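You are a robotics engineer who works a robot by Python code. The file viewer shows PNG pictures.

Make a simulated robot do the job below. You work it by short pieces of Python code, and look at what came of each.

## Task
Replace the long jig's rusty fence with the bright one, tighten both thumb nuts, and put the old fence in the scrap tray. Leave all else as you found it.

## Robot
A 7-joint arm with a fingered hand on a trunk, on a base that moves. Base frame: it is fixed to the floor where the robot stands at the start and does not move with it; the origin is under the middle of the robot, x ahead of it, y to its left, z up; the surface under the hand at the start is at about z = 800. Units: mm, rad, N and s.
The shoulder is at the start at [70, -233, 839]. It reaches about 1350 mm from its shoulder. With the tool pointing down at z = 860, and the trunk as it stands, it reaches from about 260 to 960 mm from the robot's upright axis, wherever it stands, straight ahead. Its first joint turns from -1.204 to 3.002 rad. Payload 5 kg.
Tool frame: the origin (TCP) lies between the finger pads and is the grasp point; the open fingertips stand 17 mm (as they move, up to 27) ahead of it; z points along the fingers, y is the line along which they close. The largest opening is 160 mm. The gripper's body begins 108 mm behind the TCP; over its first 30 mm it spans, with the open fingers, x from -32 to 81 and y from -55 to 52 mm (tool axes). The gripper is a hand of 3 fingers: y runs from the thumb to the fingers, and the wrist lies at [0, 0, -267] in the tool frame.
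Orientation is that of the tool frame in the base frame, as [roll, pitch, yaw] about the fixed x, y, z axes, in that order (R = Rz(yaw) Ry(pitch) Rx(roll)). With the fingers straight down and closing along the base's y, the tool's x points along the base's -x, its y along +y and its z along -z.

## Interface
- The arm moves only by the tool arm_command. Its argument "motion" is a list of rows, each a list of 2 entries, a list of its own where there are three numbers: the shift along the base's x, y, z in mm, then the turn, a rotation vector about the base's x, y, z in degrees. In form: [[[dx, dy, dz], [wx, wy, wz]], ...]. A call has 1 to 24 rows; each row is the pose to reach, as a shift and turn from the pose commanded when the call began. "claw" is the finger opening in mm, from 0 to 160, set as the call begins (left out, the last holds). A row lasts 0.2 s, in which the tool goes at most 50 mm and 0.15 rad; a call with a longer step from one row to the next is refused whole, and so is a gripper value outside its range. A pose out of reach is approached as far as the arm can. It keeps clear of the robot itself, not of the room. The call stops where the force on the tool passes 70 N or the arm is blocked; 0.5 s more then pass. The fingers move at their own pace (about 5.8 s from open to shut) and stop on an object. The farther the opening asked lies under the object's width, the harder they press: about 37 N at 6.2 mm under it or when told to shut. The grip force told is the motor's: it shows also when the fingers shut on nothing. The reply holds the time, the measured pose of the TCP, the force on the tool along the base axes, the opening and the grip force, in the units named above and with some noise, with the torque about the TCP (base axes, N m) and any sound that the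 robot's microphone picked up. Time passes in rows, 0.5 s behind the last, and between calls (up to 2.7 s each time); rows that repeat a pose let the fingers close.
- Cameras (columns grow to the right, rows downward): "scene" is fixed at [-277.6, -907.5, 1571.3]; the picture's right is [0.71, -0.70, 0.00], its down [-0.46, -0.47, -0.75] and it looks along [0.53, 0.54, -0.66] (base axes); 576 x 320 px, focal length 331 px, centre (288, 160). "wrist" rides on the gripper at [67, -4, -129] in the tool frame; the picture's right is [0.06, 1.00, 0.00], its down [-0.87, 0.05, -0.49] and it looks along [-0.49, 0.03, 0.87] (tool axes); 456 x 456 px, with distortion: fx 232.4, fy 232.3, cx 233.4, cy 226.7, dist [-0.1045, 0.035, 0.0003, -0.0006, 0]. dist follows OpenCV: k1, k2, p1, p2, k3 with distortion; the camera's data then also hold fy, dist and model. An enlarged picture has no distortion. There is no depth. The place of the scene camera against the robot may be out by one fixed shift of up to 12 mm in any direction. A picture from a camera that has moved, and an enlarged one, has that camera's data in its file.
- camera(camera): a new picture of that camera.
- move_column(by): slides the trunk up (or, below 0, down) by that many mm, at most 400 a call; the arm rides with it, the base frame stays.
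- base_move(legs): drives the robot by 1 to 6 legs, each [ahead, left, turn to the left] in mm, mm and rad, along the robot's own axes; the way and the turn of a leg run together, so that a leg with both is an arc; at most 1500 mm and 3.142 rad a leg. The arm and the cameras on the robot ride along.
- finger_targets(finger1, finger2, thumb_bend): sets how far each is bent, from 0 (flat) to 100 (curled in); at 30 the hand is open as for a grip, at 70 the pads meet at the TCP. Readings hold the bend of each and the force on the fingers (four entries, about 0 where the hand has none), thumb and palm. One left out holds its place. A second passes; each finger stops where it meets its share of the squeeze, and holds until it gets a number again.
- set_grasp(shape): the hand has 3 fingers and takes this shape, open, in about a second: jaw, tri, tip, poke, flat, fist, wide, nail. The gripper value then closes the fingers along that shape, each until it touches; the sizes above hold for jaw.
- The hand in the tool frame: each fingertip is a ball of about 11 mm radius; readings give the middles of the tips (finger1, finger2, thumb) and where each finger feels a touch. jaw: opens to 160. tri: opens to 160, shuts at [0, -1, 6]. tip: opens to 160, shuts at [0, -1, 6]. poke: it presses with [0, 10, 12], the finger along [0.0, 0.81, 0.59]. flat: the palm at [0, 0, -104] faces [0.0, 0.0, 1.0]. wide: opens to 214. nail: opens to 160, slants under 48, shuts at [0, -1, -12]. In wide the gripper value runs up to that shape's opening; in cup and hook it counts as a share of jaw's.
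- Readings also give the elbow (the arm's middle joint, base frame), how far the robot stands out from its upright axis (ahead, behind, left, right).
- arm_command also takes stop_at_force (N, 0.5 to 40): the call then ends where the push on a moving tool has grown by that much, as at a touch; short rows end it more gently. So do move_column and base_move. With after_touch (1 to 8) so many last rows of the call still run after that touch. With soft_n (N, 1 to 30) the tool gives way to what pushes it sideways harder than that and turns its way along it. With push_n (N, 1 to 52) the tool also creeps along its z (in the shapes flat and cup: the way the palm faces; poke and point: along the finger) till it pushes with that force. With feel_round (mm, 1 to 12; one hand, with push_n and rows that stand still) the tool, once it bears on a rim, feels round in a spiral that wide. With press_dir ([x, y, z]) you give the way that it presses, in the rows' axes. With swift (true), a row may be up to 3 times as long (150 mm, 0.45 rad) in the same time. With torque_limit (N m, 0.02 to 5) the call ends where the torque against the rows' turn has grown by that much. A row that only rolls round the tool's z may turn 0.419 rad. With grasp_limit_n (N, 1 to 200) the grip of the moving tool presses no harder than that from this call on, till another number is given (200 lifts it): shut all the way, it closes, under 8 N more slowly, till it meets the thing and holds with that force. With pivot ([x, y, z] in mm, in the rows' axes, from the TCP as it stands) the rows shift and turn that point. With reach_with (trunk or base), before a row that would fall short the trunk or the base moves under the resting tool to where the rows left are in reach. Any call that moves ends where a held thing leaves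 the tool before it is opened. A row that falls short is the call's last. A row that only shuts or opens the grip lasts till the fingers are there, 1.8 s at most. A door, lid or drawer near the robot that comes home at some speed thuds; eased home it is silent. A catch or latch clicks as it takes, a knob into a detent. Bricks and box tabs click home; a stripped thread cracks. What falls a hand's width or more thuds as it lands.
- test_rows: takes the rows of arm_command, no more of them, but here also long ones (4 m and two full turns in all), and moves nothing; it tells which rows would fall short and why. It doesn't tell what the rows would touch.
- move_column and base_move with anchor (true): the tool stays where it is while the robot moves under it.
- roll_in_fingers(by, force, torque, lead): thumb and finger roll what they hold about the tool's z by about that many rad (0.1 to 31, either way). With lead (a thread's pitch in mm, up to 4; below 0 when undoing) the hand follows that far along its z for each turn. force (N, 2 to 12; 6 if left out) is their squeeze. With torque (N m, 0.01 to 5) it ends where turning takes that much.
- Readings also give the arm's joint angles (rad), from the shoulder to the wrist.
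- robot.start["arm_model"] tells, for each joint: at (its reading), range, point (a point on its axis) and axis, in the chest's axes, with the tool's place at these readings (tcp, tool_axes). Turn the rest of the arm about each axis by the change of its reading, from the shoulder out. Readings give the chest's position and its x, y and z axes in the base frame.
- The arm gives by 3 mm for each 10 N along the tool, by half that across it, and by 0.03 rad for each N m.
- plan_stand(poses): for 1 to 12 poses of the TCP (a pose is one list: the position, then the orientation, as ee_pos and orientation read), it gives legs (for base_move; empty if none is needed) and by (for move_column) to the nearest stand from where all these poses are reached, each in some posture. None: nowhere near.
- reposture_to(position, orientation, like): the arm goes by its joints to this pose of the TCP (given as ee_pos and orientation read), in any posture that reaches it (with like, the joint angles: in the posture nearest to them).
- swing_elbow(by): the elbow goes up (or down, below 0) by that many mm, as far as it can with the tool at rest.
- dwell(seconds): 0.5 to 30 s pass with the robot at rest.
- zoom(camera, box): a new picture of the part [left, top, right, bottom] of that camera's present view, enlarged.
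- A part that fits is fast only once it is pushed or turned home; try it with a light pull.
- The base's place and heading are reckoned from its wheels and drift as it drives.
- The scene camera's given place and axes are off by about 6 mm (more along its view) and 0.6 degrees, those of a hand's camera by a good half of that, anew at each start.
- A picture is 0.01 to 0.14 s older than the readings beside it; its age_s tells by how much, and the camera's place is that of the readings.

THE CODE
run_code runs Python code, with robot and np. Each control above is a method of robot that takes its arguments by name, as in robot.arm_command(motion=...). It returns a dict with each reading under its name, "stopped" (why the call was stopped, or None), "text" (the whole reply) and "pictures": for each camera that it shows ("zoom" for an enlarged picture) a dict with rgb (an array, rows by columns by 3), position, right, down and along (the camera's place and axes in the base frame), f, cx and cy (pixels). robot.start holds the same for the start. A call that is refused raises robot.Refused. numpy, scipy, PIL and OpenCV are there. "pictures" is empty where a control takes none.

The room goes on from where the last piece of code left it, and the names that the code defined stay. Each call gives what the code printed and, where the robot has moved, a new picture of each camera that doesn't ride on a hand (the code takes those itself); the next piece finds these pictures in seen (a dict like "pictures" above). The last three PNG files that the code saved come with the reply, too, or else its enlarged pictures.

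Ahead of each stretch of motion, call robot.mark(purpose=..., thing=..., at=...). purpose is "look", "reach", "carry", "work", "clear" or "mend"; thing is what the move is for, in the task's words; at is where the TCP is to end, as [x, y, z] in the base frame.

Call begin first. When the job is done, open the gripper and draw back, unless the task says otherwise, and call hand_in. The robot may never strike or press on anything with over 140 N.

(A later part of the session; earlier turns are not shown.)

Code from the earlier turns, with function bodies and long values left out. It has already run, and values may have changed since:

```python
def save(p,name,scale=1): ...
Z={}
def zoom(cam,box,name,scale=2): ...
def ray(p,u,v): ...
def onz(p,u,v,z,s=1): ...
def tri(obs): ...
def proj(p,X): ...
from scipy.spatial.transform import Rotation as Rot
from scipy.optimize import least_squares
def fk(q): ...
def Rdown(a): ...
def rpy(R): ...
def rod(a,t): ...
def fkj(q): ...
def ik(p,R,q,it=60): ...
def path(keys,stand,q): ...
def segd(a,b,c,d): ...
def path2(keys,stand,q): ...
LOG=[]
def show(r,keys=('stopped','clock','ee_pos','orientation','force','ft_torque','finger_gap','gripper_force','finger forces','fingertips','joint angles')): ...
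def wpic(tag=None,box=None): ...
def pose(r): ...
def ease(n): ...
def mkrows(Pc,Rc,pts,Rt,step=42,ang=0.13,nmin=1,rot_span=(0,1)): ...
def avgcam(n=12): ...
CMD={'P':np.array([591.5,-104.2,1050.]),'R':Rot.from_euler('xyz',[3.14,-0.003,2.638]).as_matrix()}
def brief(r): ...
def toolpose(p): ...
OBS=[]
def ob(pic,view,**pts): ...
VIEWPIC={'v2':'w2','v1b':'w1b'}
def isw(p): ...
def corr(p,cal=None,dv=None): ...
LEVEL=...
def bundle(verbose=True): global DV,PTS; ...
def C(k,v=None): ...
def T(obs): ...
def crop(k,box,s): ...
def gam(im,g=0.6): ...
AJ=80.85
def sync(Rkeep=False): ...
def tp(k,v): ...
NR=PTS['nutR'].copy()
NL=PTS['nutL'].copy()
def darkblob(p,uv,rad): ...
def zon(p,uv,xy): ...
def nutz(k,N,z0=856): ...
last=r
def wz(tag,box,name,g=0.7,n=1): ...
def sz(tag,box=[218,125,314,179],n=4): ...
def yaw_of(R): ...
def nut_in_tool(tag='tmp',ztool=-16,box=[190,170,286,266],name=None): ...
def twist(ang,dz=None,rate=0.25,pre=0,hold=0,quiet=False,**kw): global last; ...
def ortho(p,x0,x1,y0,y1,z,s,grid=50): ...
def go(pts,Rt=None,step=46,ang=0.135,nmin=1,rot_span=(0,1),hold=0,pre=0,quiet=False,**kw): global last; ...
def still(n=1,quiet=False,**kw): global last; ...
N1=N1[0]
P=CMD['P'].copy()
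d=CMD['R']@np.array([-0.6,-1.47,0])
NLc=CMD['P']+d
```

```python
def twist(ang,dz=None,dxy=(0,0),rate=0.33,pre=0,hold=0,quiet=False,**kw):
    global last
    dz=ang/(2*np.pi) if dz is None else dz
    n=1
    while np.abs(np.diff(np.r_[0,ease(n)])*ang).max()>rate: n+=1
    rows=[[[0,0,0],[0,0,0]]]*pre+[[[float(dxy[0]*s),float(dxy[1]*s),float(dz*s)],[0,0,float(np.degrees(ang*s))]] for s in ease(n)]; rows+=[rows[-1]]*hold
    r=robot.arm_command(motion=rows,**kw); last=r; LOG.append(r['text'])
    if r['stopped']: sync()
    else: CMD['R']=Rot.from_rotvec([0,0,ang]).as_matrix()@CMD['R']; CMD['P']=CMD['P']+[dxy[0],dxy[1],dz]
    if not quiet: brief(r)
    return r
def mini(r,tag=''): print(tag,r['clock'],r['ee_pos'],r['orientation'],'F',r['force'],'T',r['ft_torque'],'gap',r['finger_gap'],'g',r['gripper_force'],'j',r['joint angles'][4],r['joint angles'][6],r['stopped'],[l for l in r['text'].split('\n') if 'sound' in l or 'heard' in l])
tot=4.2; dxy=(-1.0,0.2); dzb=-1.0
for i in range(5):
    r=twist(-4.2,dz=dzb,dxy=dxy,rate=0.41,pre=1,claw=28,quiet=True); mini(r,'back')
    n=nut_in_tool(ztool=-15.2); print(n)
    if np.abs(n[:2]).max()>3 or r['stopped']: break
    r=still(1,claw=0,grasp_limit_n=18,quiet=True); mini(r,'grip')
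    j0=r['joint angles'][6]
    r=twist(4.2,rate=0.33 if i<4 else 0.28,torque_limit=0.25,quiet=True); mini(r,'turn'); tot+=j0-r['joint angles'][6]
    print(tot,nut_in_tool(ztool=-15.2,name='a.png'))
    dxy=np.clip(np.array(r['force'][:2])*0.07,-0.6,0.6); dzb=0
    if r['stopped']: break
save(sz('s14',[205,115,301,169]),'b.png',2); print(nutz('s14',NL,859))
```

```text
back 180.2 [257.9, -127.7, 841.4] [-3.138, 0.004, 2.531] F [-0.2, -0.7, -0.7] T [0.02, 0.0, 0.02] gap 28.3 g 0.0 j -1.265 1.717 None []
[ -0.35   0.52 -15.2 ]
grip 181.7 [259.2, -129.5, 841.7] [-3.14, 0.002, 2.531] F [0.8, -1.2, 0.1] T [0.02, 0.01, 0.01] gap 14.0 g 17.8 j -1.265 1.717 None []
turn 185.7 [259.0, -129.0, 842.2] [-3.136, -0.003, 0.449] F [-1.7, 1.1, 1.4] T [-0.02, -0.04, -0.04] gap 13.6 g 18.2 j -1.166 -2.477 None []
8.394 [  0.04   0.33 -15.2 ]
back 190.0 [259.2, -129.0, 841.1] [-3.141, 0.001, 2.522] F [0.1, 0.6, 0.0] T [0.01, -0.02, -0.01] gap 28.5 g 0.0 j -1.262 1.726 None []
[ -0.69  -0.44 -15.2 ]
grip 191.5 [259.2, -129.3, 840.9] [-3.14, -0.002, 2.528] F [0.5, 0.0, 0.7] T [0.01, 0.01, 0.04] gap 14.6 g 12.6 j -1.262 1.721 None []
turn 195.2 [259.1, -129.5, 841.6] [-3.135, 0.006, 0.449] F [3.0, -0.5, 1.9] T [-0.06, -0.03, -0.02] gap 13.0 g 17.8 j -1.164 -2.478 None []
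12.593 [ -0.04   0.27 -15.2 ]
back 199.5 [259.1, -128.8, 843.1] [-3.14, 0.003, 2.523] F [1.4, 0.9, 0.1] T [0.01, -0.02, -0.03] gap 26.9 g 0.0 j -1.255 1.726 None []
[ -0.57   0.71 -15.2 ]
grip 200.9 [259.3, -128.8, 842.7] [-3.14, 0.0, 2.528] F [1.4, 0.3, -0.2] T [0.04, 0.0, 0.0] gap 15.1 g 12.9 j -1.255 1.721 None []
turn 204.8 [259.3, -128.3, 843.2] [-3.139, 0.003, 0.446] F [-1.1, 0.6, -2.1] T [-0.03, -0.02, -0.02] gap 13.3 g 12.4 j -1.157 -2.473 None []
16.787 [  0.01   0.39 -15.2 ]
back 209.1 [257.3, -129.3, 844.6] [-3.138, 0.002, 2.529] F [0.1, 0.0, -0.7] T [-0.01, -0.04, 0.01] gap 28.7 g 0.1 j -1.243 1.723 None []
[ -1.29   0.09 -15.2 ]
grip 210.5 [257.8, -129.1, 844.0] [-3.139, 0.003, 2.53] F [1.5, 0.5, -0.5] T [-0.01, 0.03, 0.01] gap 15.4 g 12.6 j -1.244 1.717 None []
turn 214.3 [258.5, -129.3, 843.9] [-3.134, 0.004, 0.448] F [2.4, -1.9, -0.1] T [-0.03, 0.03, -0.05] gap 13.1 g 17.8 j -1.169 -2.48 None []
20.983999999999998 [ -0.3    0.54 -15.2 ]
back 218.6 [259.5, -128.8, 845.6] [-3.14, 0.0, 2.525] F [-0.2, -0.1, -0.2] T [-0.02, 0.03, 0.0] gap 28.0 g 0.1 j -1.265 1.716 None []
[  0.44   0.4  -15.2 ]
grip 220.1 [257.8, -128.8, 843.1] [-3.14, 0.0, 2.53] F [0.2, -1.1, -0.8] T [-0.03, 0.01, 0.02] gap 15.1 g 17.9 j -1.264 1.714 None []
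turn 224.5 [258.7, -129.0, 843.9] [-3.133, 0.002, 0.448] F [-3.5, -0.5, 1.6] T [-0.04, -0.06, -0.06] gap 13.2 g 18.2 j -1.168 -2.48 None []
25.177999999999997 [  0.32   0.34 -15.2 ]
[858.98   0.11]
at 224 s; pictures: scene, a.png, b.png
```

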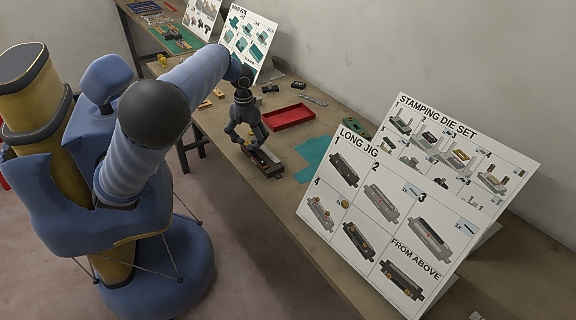

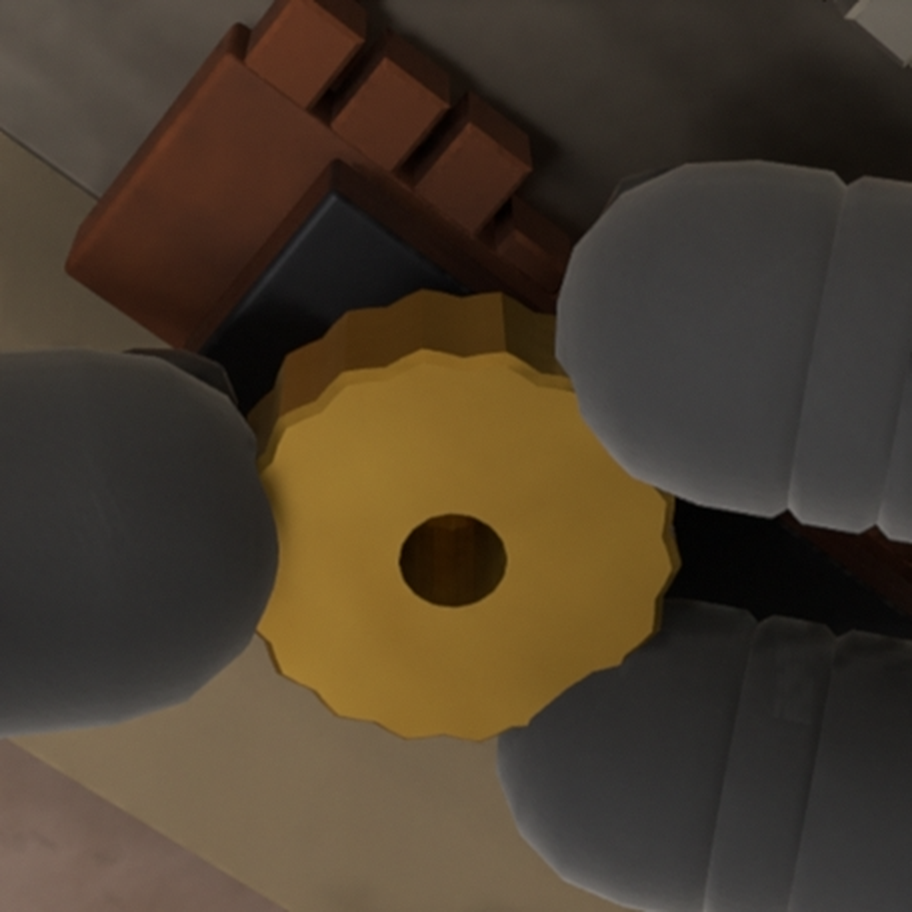

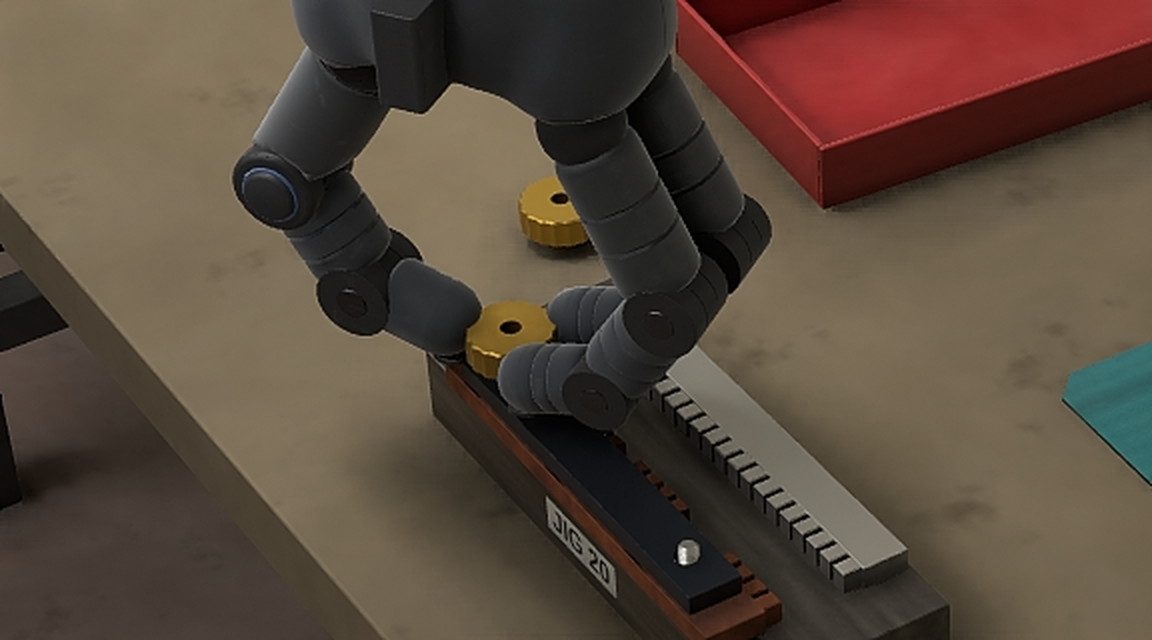

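```python
r=twist(0.3,dz=3.3,dxy=(-0.3,0),rate=0.1,hold=2)
print(nut_in_tool(ztool=-15.2,name='a.png'))
save(sz('s14',[205,115,301,169]),'b.png',2); print(nutz('s14',NL,860))
```

```text
clock: 225.9; ee_pos: [257.1, -129.0, 847.2]; orientation: [-3.133, -0.001, 0.749]; force: [-0.4, 0.5, 0.0]; mean force: [0.27, 0.12, -0.91]; ft_torque: [0.02, 0.02, 0.01]; finger_gap: 13.1; gripper_force: 18.2; bend: [72.0, 73.0, 55.0]; finger forces: [9.7, 7.9, 0.1, 0.1, 15.9, 0.0]; fingertips: [[15.3, 16.4, -11.6], [-15.1, 15.3, -11.8], [0.2, -21.8, -14.3]]; touch: [[9.8, 10.2, -12.2], [-9.3, 9.5, -12.5], [0.7, -12.9, -13.3]]; joint angles: [2.709, 0.618, -2.049, 2.278, -1.154, 0.838, -2.779]; joints allow a turn about the tool's z of: [5.76, -0.175]
[  0.7    0.57 -15.2 ]
[861.17  -0.12]
at 226 s; pictures: scene, a.png, b.png
```

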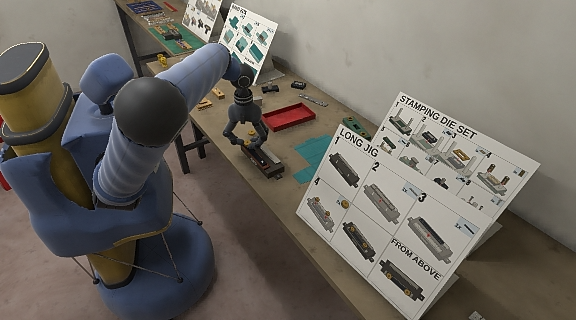

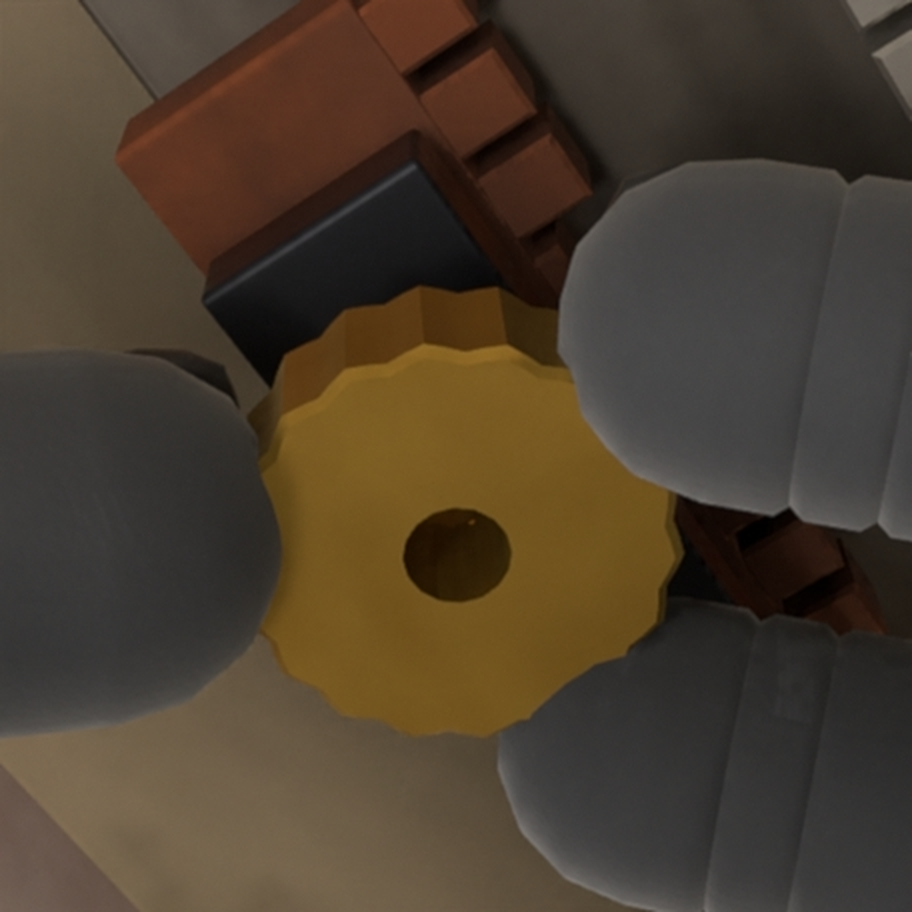

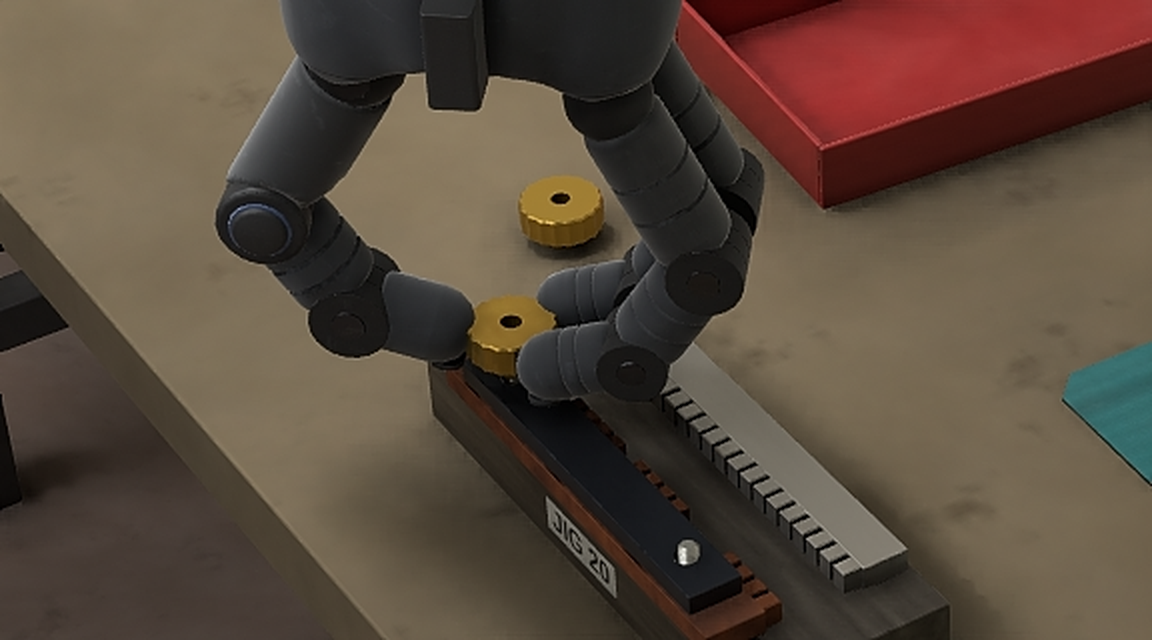

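```python
P=np.array([258.3,-129,847.2]); CMD['P']=P.copy()
robot.mark(purpose='carry',thing='left thumb nut',at=[357,22,800])
r=go([[P[0],P[1],880],[356,21,880],[356,21,808]],Rdown(AJ),step=36,ang=0.149,rot_span=(0.03,1),claw=0,grasp_limit_n=12)
sync()
r=go([CMD['P'][0],CMD['P'][1],796],Rdown(AJ),step=2.5,stop_at_force=2.5)
print(nut_in_tool(ztool=-15.2),toolpose(Z['tmp'])[0])
if r['stopped'] and r['ee_pos'][2]<802:
    robot.mark(purpose='clear',thing='left thumb nut',at=[357,22,840])
    r=still(1,claw=34)
print(nut_in_tool(ztool=-15.2,name='a.png'),toolpose(Z['tmp'])[0]); Z['nut2_free']=Z['tmp']
save(sz('s15',[205,105,301,159]),'b.png',2); save(wpic('w8'),'c.png',2)
```

```text
clock: 231.6; ee_pos: [357.0, 21.4, 808.3]; orientation: [-3.141, 0.009, -1.726]; force: [-0.3, -0.7, -0.9]; ft_torque: [-0.01, 0.02, 0.03]; finger_gap: 13.8; gripper_force: 12.1; bend: [72.0, 72.0, 55.0]; finger forces: [7.3, 5.7, 0.1, 0.0, 11.2, 0.0]; fingertips: [[14.7, 16.0, -12.2], [-14.9, 15.2, -11.3], [0.2, -21.8, -14.3]]; touch: [[9.7, 10.3, -12.4], [-8.8, 10.4, -11.4], [0.5, -13.4, -12.8]]; joint angles: [2.423, 0.349, -1.763, 2.15, -1.182, 0.719, -0.049]; joints allow a turn about the tool's z of: [2.967, -2.967]
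clock: 233.4; ee_pos: [356.7, 20.7, 799.4]; orientation: [-3.141, -0.002, -1.737]; force: [0.1, -0.1, 1.3]; ft_torque: [0.01, -0.01, -0.02]; finger_gap: 13.9; gripper_force: 11.7; bend: [72.0, 73.0, 55.0]; finger forces: [7.7, 6.2, 0.0, 0.0, 12.0, 0.1]; fingertips: [[14.7, 16.0, -12.2], [-15.0, 15.4, -11.3], [0.2, -21.8, -14.3]]; touch: [[9.8, 10.3, -12.3], [-9.4, 10.0, -12.4], [1.2, -13.4, -13.9]]; joint angles: [2.414, 0.342, -1.765, 2.159, -1.183, 0.703, -0.031]; joints allow a turn about the tool's z of: [2.967, -2.967]; stopped in row 6: the force on the tool changed by as much as was asked; the commanded pose now lies on the row's line, as far along as the tool got
[  0.5    0.43 -15.2 ] [356.52  19.52 798.78]
clock: 234.7; ee_pos: [356.7, 20.8, 799.2]; orientation: [-3.141, -0.002, -1.737]; force: [0.1, -0.1, 1.5]; mean force: [0.14, -0.14, 0.35]; ft_torque: [-0.02, 0.01, -0.02]; finger_gap: 33.3; gripper_force: 0.0; bend: [66.0, 66.0, 51.0]; finger forces: [0.0, 0.0, 0.0, 0.0, 0.1, 0.0]; fingertips: [[15.2, 27.1, -11.2], [-15.2, 27.7, -11.2], [0.8, -29.0, -13.1]]; joint angles: [2.414, 0.342, -1.765, 2.161, -1.183, 0.703, -0.031]; joints allow a turn about the tool's z of: [2.967, -2.967]
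[  0.53   0.11 -15.2 ] [356.57  19.59 798.57]
at 235 s; pictures: scene, a.png, b.png, c.png
```

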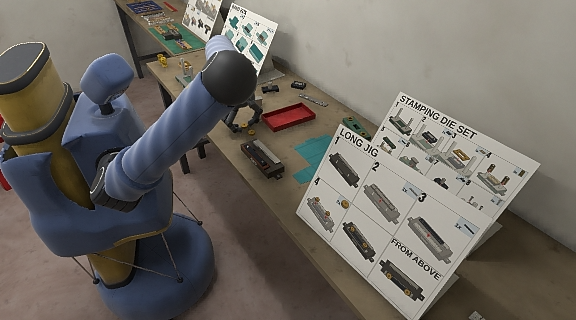

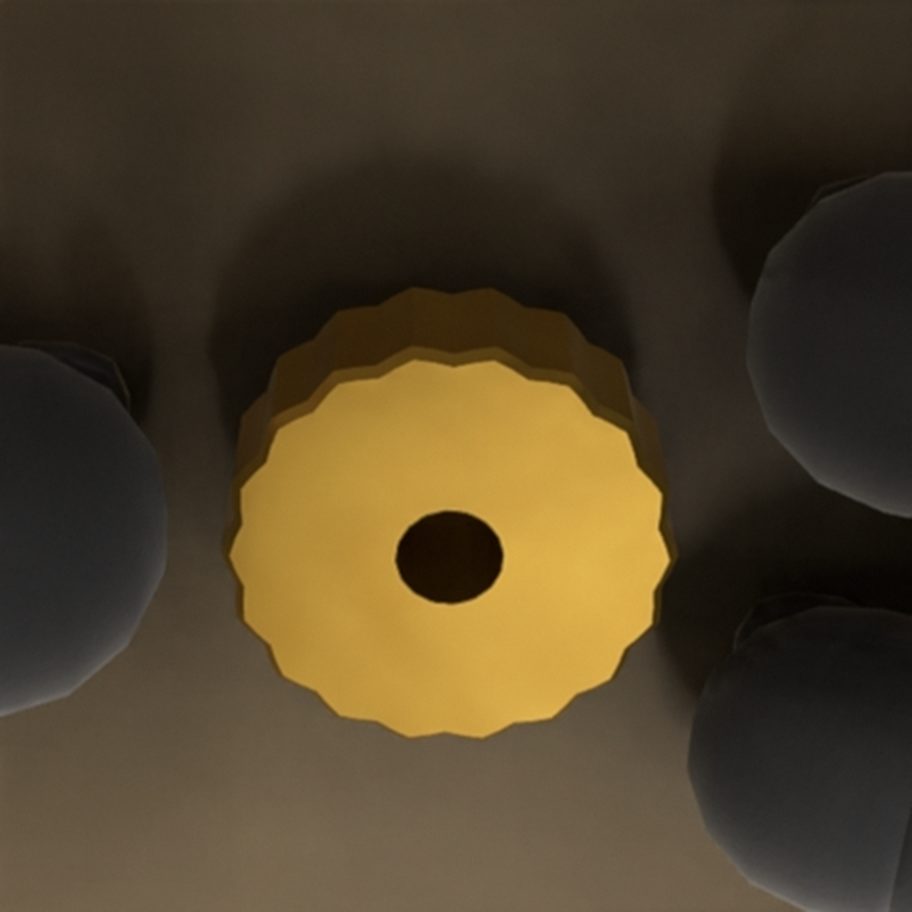

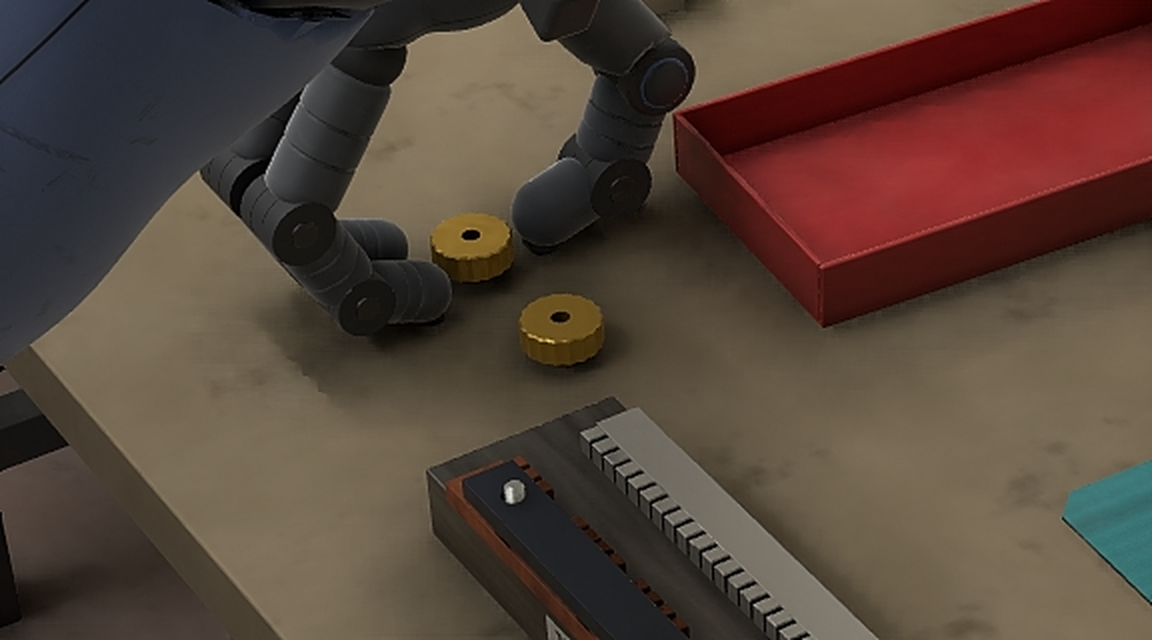

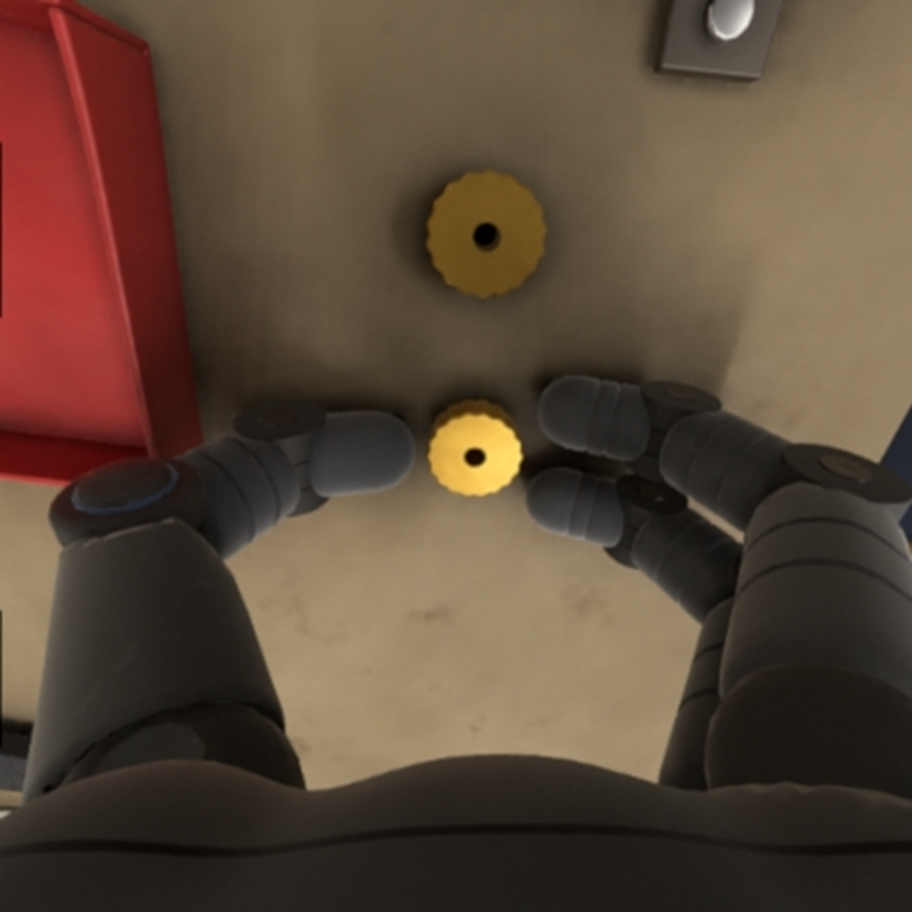

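```python
wpic('w8_n1',[200,75,286,161]); N2=tri([(C('nut2_free'),450,557,2),(C('s15'),471,234,2)]); print(N2); N2=N2[0]
MID=(NR+NL)/2; U=(NL-NR); U[2]=0; U/=np.linalg.norm(U); V=np.array([U[1],-U[0],0])
robot.mark(purpose='reach',thing='clamp bar of the long jig',at=[251.4,-177.7,834])
sync(); P=CMD['P'].copy()
r=go([[P[0],P[1],875],[MID[0]+6,MID[1]+12,875],[MID[0],MID[1],852]],Rdown(AJ),step=36)
save(wpic('w9'),'a.png',2); print(toolpose(Z['w9'])[0])
def wzat(tag,X,name,half=38,g=0.7,n=3):
    uv=proj(corr(wpic()),X); return wz(tag,[uv[0]-half,uv[1]-half,uv[0]+half,uv[1]+half],name,g,n)
wzat('w9R',[NR[0],NR[1],840],'b.png'); wzat('w9L',[NL[0],NL[1],840],'c.png'); sz('s16');
```

```text
(array([355.86,  18.25, 816.22]), [np.float64(0.5503093911392374), np.float64(0.5503093911391442)])
clock: 237.4; ee_pos: [253.0, -177.7, 853.4]; orientation: [-3.14, 0.0, -1.728]; force: [-0.2, 0.0, -0.4]; ft_torque: [-0.04, -0.02, -0.02]; finger_gap: 33.5; gripper_force: 0.1; bend: [66.0, 66.0, 51.0]; finger forces: [0.0, 0.1, 0.0, 0.1, 0.0, 0.1]; fingertips: [[15.2, 27.1, -11.2], [-15.2, 27.7, -11.2], [0.8, -29.0, -13.1]]; joint angles: [2.7, 0.682, -2.065, 2.246, -1.271, 0.822, -0.45]; joints allow a turn about the tool's z of: [3.316, -2.618]
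[ 253.11 -178.1   854.17]
at 237 s; pictures: scene, a.png, b.png, c.png
```

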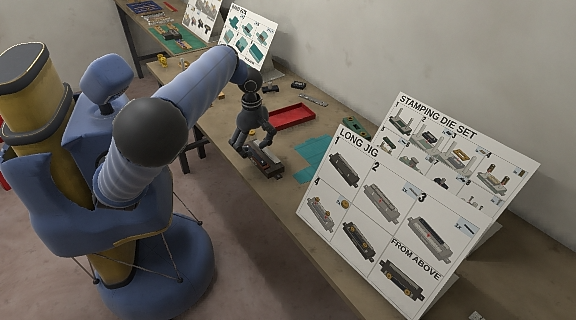

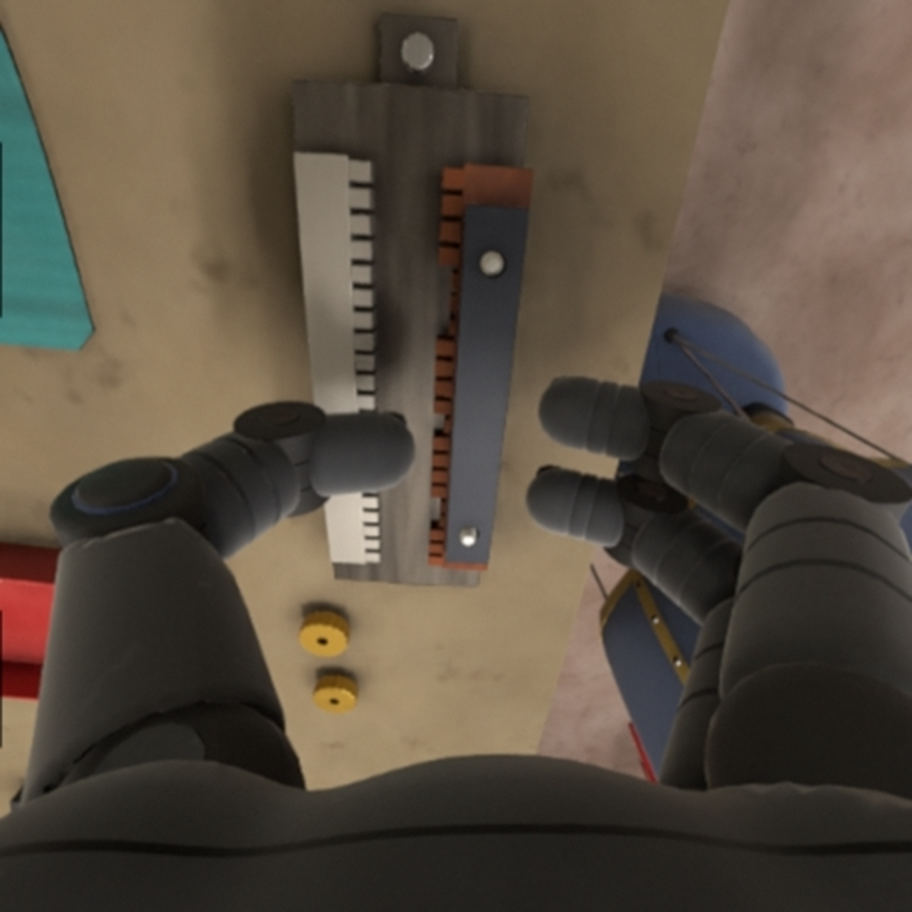

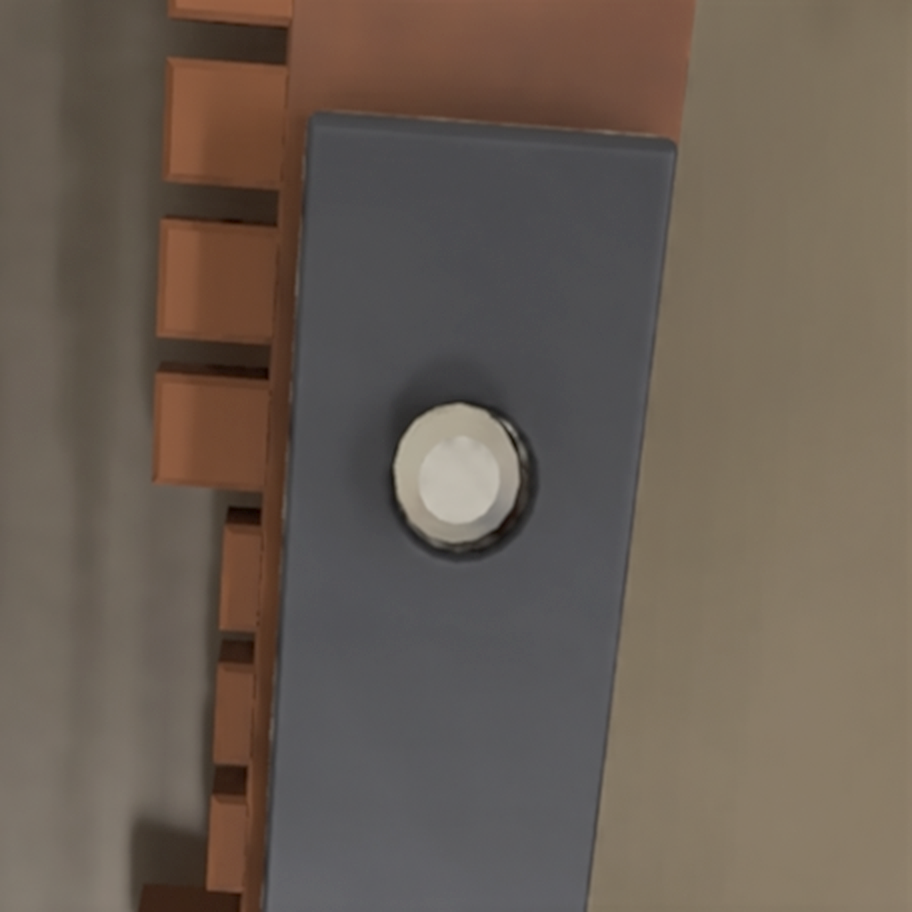

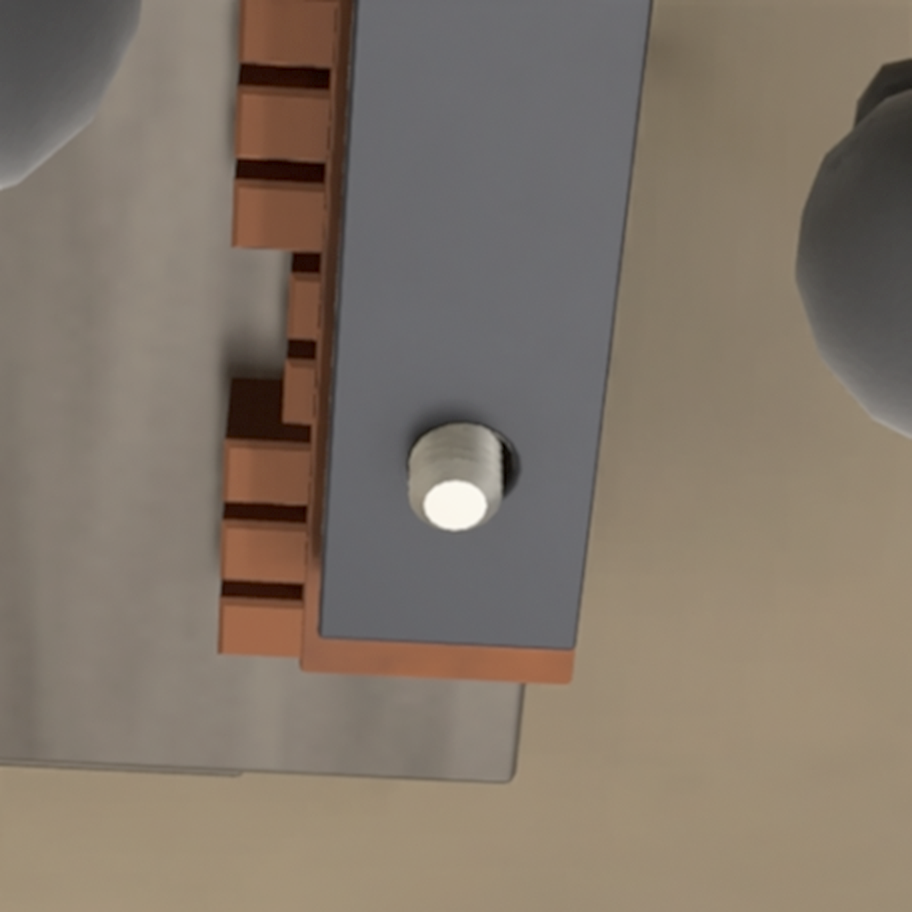

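```python
VIEWPIC['v9']='w9'
ob('w9R','v9',sR=(459,480),bRb2=(310,120),bRf2=(677,145))
ob('w9L','v9',sL=(455,505),bLb2=(320,638),bLf2=(576,649),jLf=(514,782),fLf2=(571,684),fLt2=(219,653))
ob('s15','s',sL=(513,483),bLb2=(513,459),bLf2=(463,478),fLf2=(446,481))
ob('s11','s',sR=((314+30.2)*2,(246+25.6)*2),bRf2=((314+30.5)*2,(246+53.3)*2),bRb2=((314+56.8)*2,(246+42.6)*2))
OBS[:]=[o for o in OBS if o[0]!='fLt2']
LEVEL+=[['sR','sL'],['bRb2','bRf2','bLb2','bLf2']]
bundle(['sR','sL','nutR','nutL','bRb2','bRf2','bLb2','bLf2','fLf2','fRf','jLf','jRf','cRb','cLb','t1'])
Pt,Rt=tp('w9','v9'); print(Pt,np.degrees(Rot.from_matrix(Rt@Rdown(AJ).T).as_rotvec()))
```

```text
cal {'w': array([-0.1 , -2.33, -0.93, -1.51,  0.41, -0.42]), 's': array([-7.48, 13.8 ,  6.53,  1.4 , -8.45,  9.77])} sd [0.47 0.45 0.52 2.34 2.3  2.35] rms 0.38036074320510654
{'v0': array([ 0.29,  1.32, -0.51,  0.28, -0.11, -1.68]), 'v1': array([-0.18,  0.2 ,  0.41,  0.37,  0.19, -0.42]), 'v1b': array([ 0.15, -0.09,  0.15,  0.27, -0.16, -0.36]), 'v2': array([ 0.08, -0.1 , -0.23,  0.52, -0.23,  0.63]), 'v3': array([ 0.04,  0.18,  0.6 , -0.06, -0.1 ,  0.2 ]), 'v9': array([-0.08, -0.24, -0.26, -0.21,  0.01, -0.17])}
bLb2 [ 270.21 -113.39  840.27] [0.6  0.96 0.99]
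bLf2 [ 252.68 -110.73  840.34] [0.6  0.98 0.99]
bRb2 [ 249.05 -243.63  840.19] [0.62 0.66 0.98]
bRf2 [ 231.57 -240.87  840.29] [0.63 0.67 0.98]
cLb [ 320.89 -111.5   832.67] [0.6  0.85 1.  ]
cRb [ 296.49 -261.83  832.71] [0.55 0.54 0.98]
fLf2 [ 253.35 -101.18  833.76] [0.62 1.26 1.32]
fRf [ 229.77 -251.52  833.88] [0.56 0.61 1.06]
jLf [258.85 -83.22 825.25] [0.57 0.96 0.97]
jRf [ 228.85 -269.96  825.31] [0.57 0.6  0.96]
nutL [ 259.47 -128.16  855.2 ] [0.55 0.84 0.98]
nutR [ 243.53 -227.06  855.22] [0.53 0.62 0.96]
sL [ 259.32 -128.39  845.31] [0.6  0.99 1.08]
sR [ 243.29 -227.43  845.39] [0.61 0.68 1.06]
t1 [ 407.02 -214.73  800.73] [0.58 0.58 1.07]
[ 253.03 -178.34  853.91] [-0.04 -0.1   0.13]
at 237 s; pictures: none, as the robot has not moved
```

```python
CMD['P']=Pt.copy(); CMD['R']=Rt.copy()
SR=(PTS['sR']+PTS['nutR'])/2; SL=(PTS['sL']+PTS['nutL'])/2; SR[2]=SL[2]=845.3; MID=(SR+SL)/2; U=(SL-SR)/np.linalg.norm(SL-SR); V=np.array([U[1],-U[0],0]); AJ=np.degrees(np.arctan2(U[1],U[0])); print(AJ,MID)
BC=np.mean([PTS[k] for k in ['bRb2','bRf2','bLb2','bLf2']],axis=0)
r=go([BC[0]-0.2,BC[1],834.6],Rdown(AJ),step=8,claw=25)
def unproj_tool(k,u,v,zt):
    p=C(k); Pt,Rt=toolpose(Z[k]); o,d=ray(p,u/2,v/2); o=Rt.T@(o-Pt); d=Rt.T@d; return o+d*(zt-o[2])/d[2]
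wz('w10',[150,95,330,300],'a.png'); print(toolpose(Z['w10'])[0])
save(sz('s17'),'b.png',2)
```

```text
80.82632767312009 [ 251.4  -177.76  845.3 ]
clock: 238.7; ee_pos: [248.4, -175.9, 834.0]; orientation: [3.142, -0.002, -1.728]; force: [0.1, -0.2, -0.5]; ft_torque: [-0.03, -0.01, 0.02]; finger_gap: 25.3; gripper_force: 0.0; bend: [69.0, 70.0, 55.0]; finger forces: [0.0, 0.0, 0.0, 0.0, 0.0, 0.1]; fingertips: [[15.1, 22.9, -12.0], [-15.2, 22.6, -11.9], [-0.1, -24.9, -13.5]]; joint angles: [2.674, 0.693, -2.058, 2.279, -1.255, 0.789, -0.417]; joints allow a turn about the tool's z of: [3.316, -2.618]
[ 249.35 -176.54  834.31]
at 239 s; pictures: scene, a.png, b.png
```

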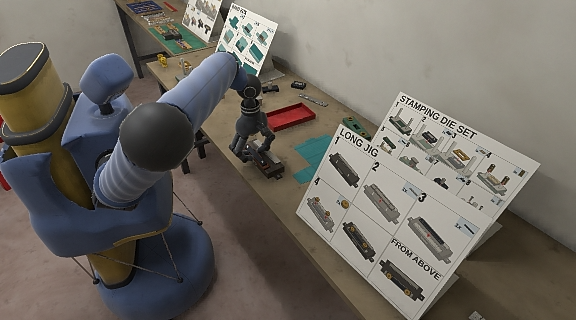

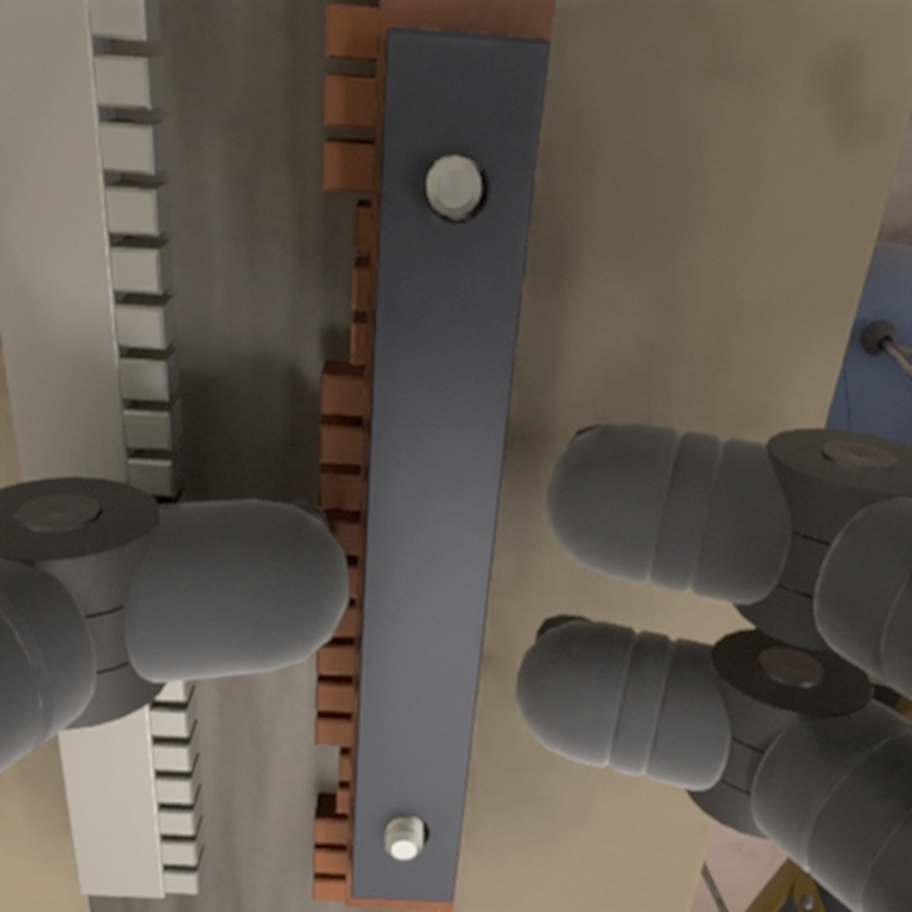

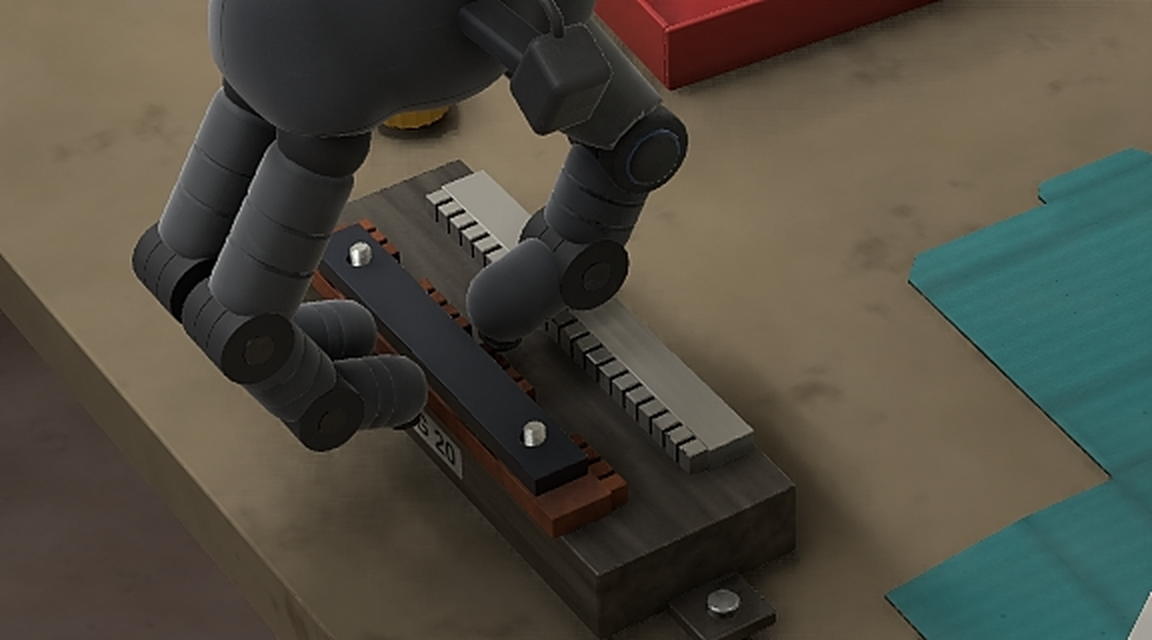

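```python
def pnp(obs,sig=0.2):
    """obs: (picture, X, u, v) doubled pixels, all from one pose"""
    def f(dv):
        res=[]
        for k,X,u,v in obs:
            p=corr(Z[k],dv=dv); res+=list((proj(p,X)-np.array([u,v])/2)/p['f']*((X-p['position'])@p['along'])/sig)
        return np.r_[res,dv/[1,1,1,2,2,3]]
    s=least_squares(f,np.zeros(6),method='lm'); Pt,Rt=toolpose(Z[obs[0][0]]); dv=s.x
    Pt=Pt+dv[:3]; Rt=Rot.from_rotvec(dv[3:]/1000).as_matrix()@Rt
    print('pnp',Pt,np.degrees(Rot.from_matrix(Rt@Rdown(AJ).T).as_rotvec()),'dv',dv,'res',np.abs(s.fun[:-6]).max().round(1))
    return Pt,Rt,dv
Pt,Rt,dv=pnp([('w10',PTS['sR'],455,188),('w10',PTS['sL'],404,848),('w10',PTS['bRb2'],387,30),('w10',PTS['bRf2'],550,41),('w10',PTS['cLb'],81,894),('w10',PTS['cLf'],163,897),('w10',PTS['bLf2'],454,902)])
CMD['P']=Pt.copy(); CMD['R']=Rt.copy()
r=go([BC[0]-0.2,BC[1],834.7],Rdown(AJ),claw=0,grasp_limit_n=12,hold=5)
wz('w11',[150,95,330,300],'a.png'); print(toolpose(Z['w11'])[0])
save(sz('s18'),'b.png',2)
```

```text
pnp [ 249.18 -176.48  834.23] [-0.2   0.07  0.19] dv [-0.17  0.06 -0.08 -0.46  1.57  0.72] res 1.8
clock: 240.3; ee_pos: [250.1, -177.0, 835.5]; orientation: [3.14, -0.002, -1.733]; force: [-0.8, 0.5, 3.5]; mean force: [-0.85, -0.01, 1.94]; ft_torque: [0.0, -0.01, -0.01]; finger_gap: 10.7; gripper_force: 5.3; bend: [73.0, 73.0, 58.0]; finger forces: [2.5, 3.4, 0.0, 0.0, 4.7, 0.0]; fingertips: [[15.6, 15.3, -12.1], [-14.9, 15.1, -12.2], [-0.1, -17.9, -13.9]]; touch: [[13.6, 7.6, -5.1], [-17.2, 8.7, -5.2], [2.2, -9.8, -4.0]]; joint angles: [2.674, 0.693, -2.059, 2.272, -1.258, 0.792, -0.415]; joints allow a turn about the tool's z of: [3.316, -2.618]
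[ 250.36 -178.41  834.94]
at 240 s; pictures: scene, a.png, b.png
```

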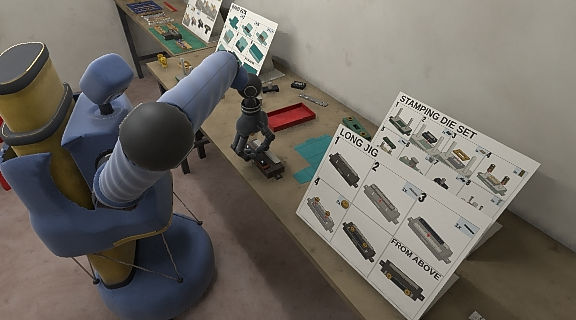

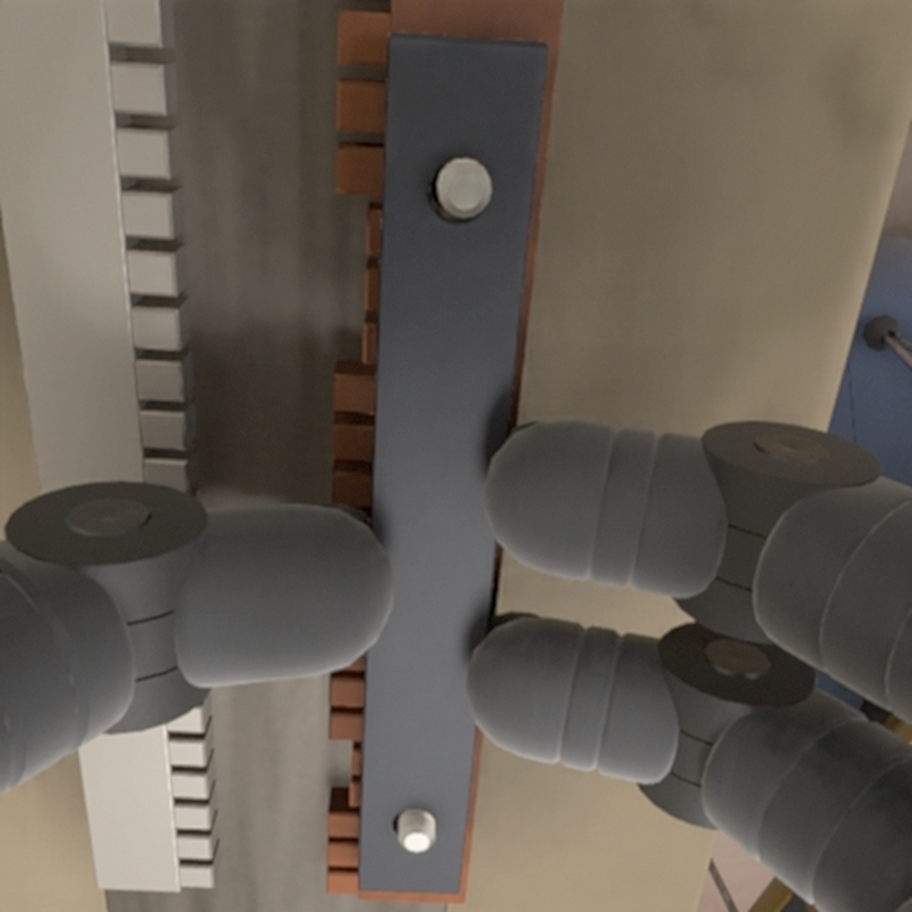

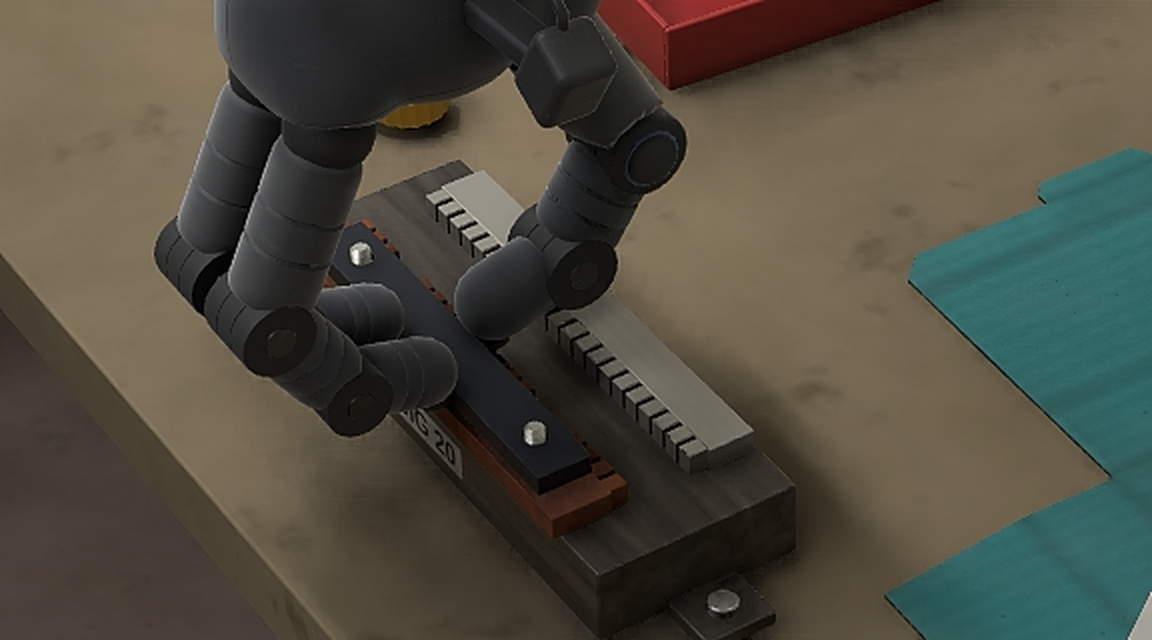

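```python
robot.mark(purpose='carry',thing='clamp bar of the long jig',at=[312,105,800])
r=go(CMD['P']+[0.3,0,17],step=3.5,pre=2,stop_at_force=9)
wz('w12',[150,95,330,300],'a.png'); print(toolpose(Z['w12'])[0])
save(sz('s19'),'b.png',2)
```

```text
clock: 243.3; ee_pos: [251.5, -177.9, 850.5]; orientation: [3.14, 0.0, -1.735]; force: [-0.5, -0.2, -0.9]; ft_torque: [0.0, 0.0, -0.01]; finger_gap: 7.3; gripper_force: 12.2; bend: [73.0, 73.0, 58.0]; finger forces: [5.2, 5.5, 0.0, 0.1, 10.8, 0.0]; fingertips: [[14.7, 13.3, -10.7], [-15.1, 14.7, -10.6], [0.2, -17.6, -11.9]]; touch: [[14.0, 6.9, -0.7], [-16.1, 8.5, -1.1], [1.2, -10.3, -0.2]]; joint angles: [2.698, 0.686, -2.063, 2.253, -1.269, 0.82, -0.435]; joints allow a turn about the tool's z of: [3.316, -2.618]
[ 249.75 -177.55  850.06]
at 243 s; pictures: scene, a.png, b.png
```

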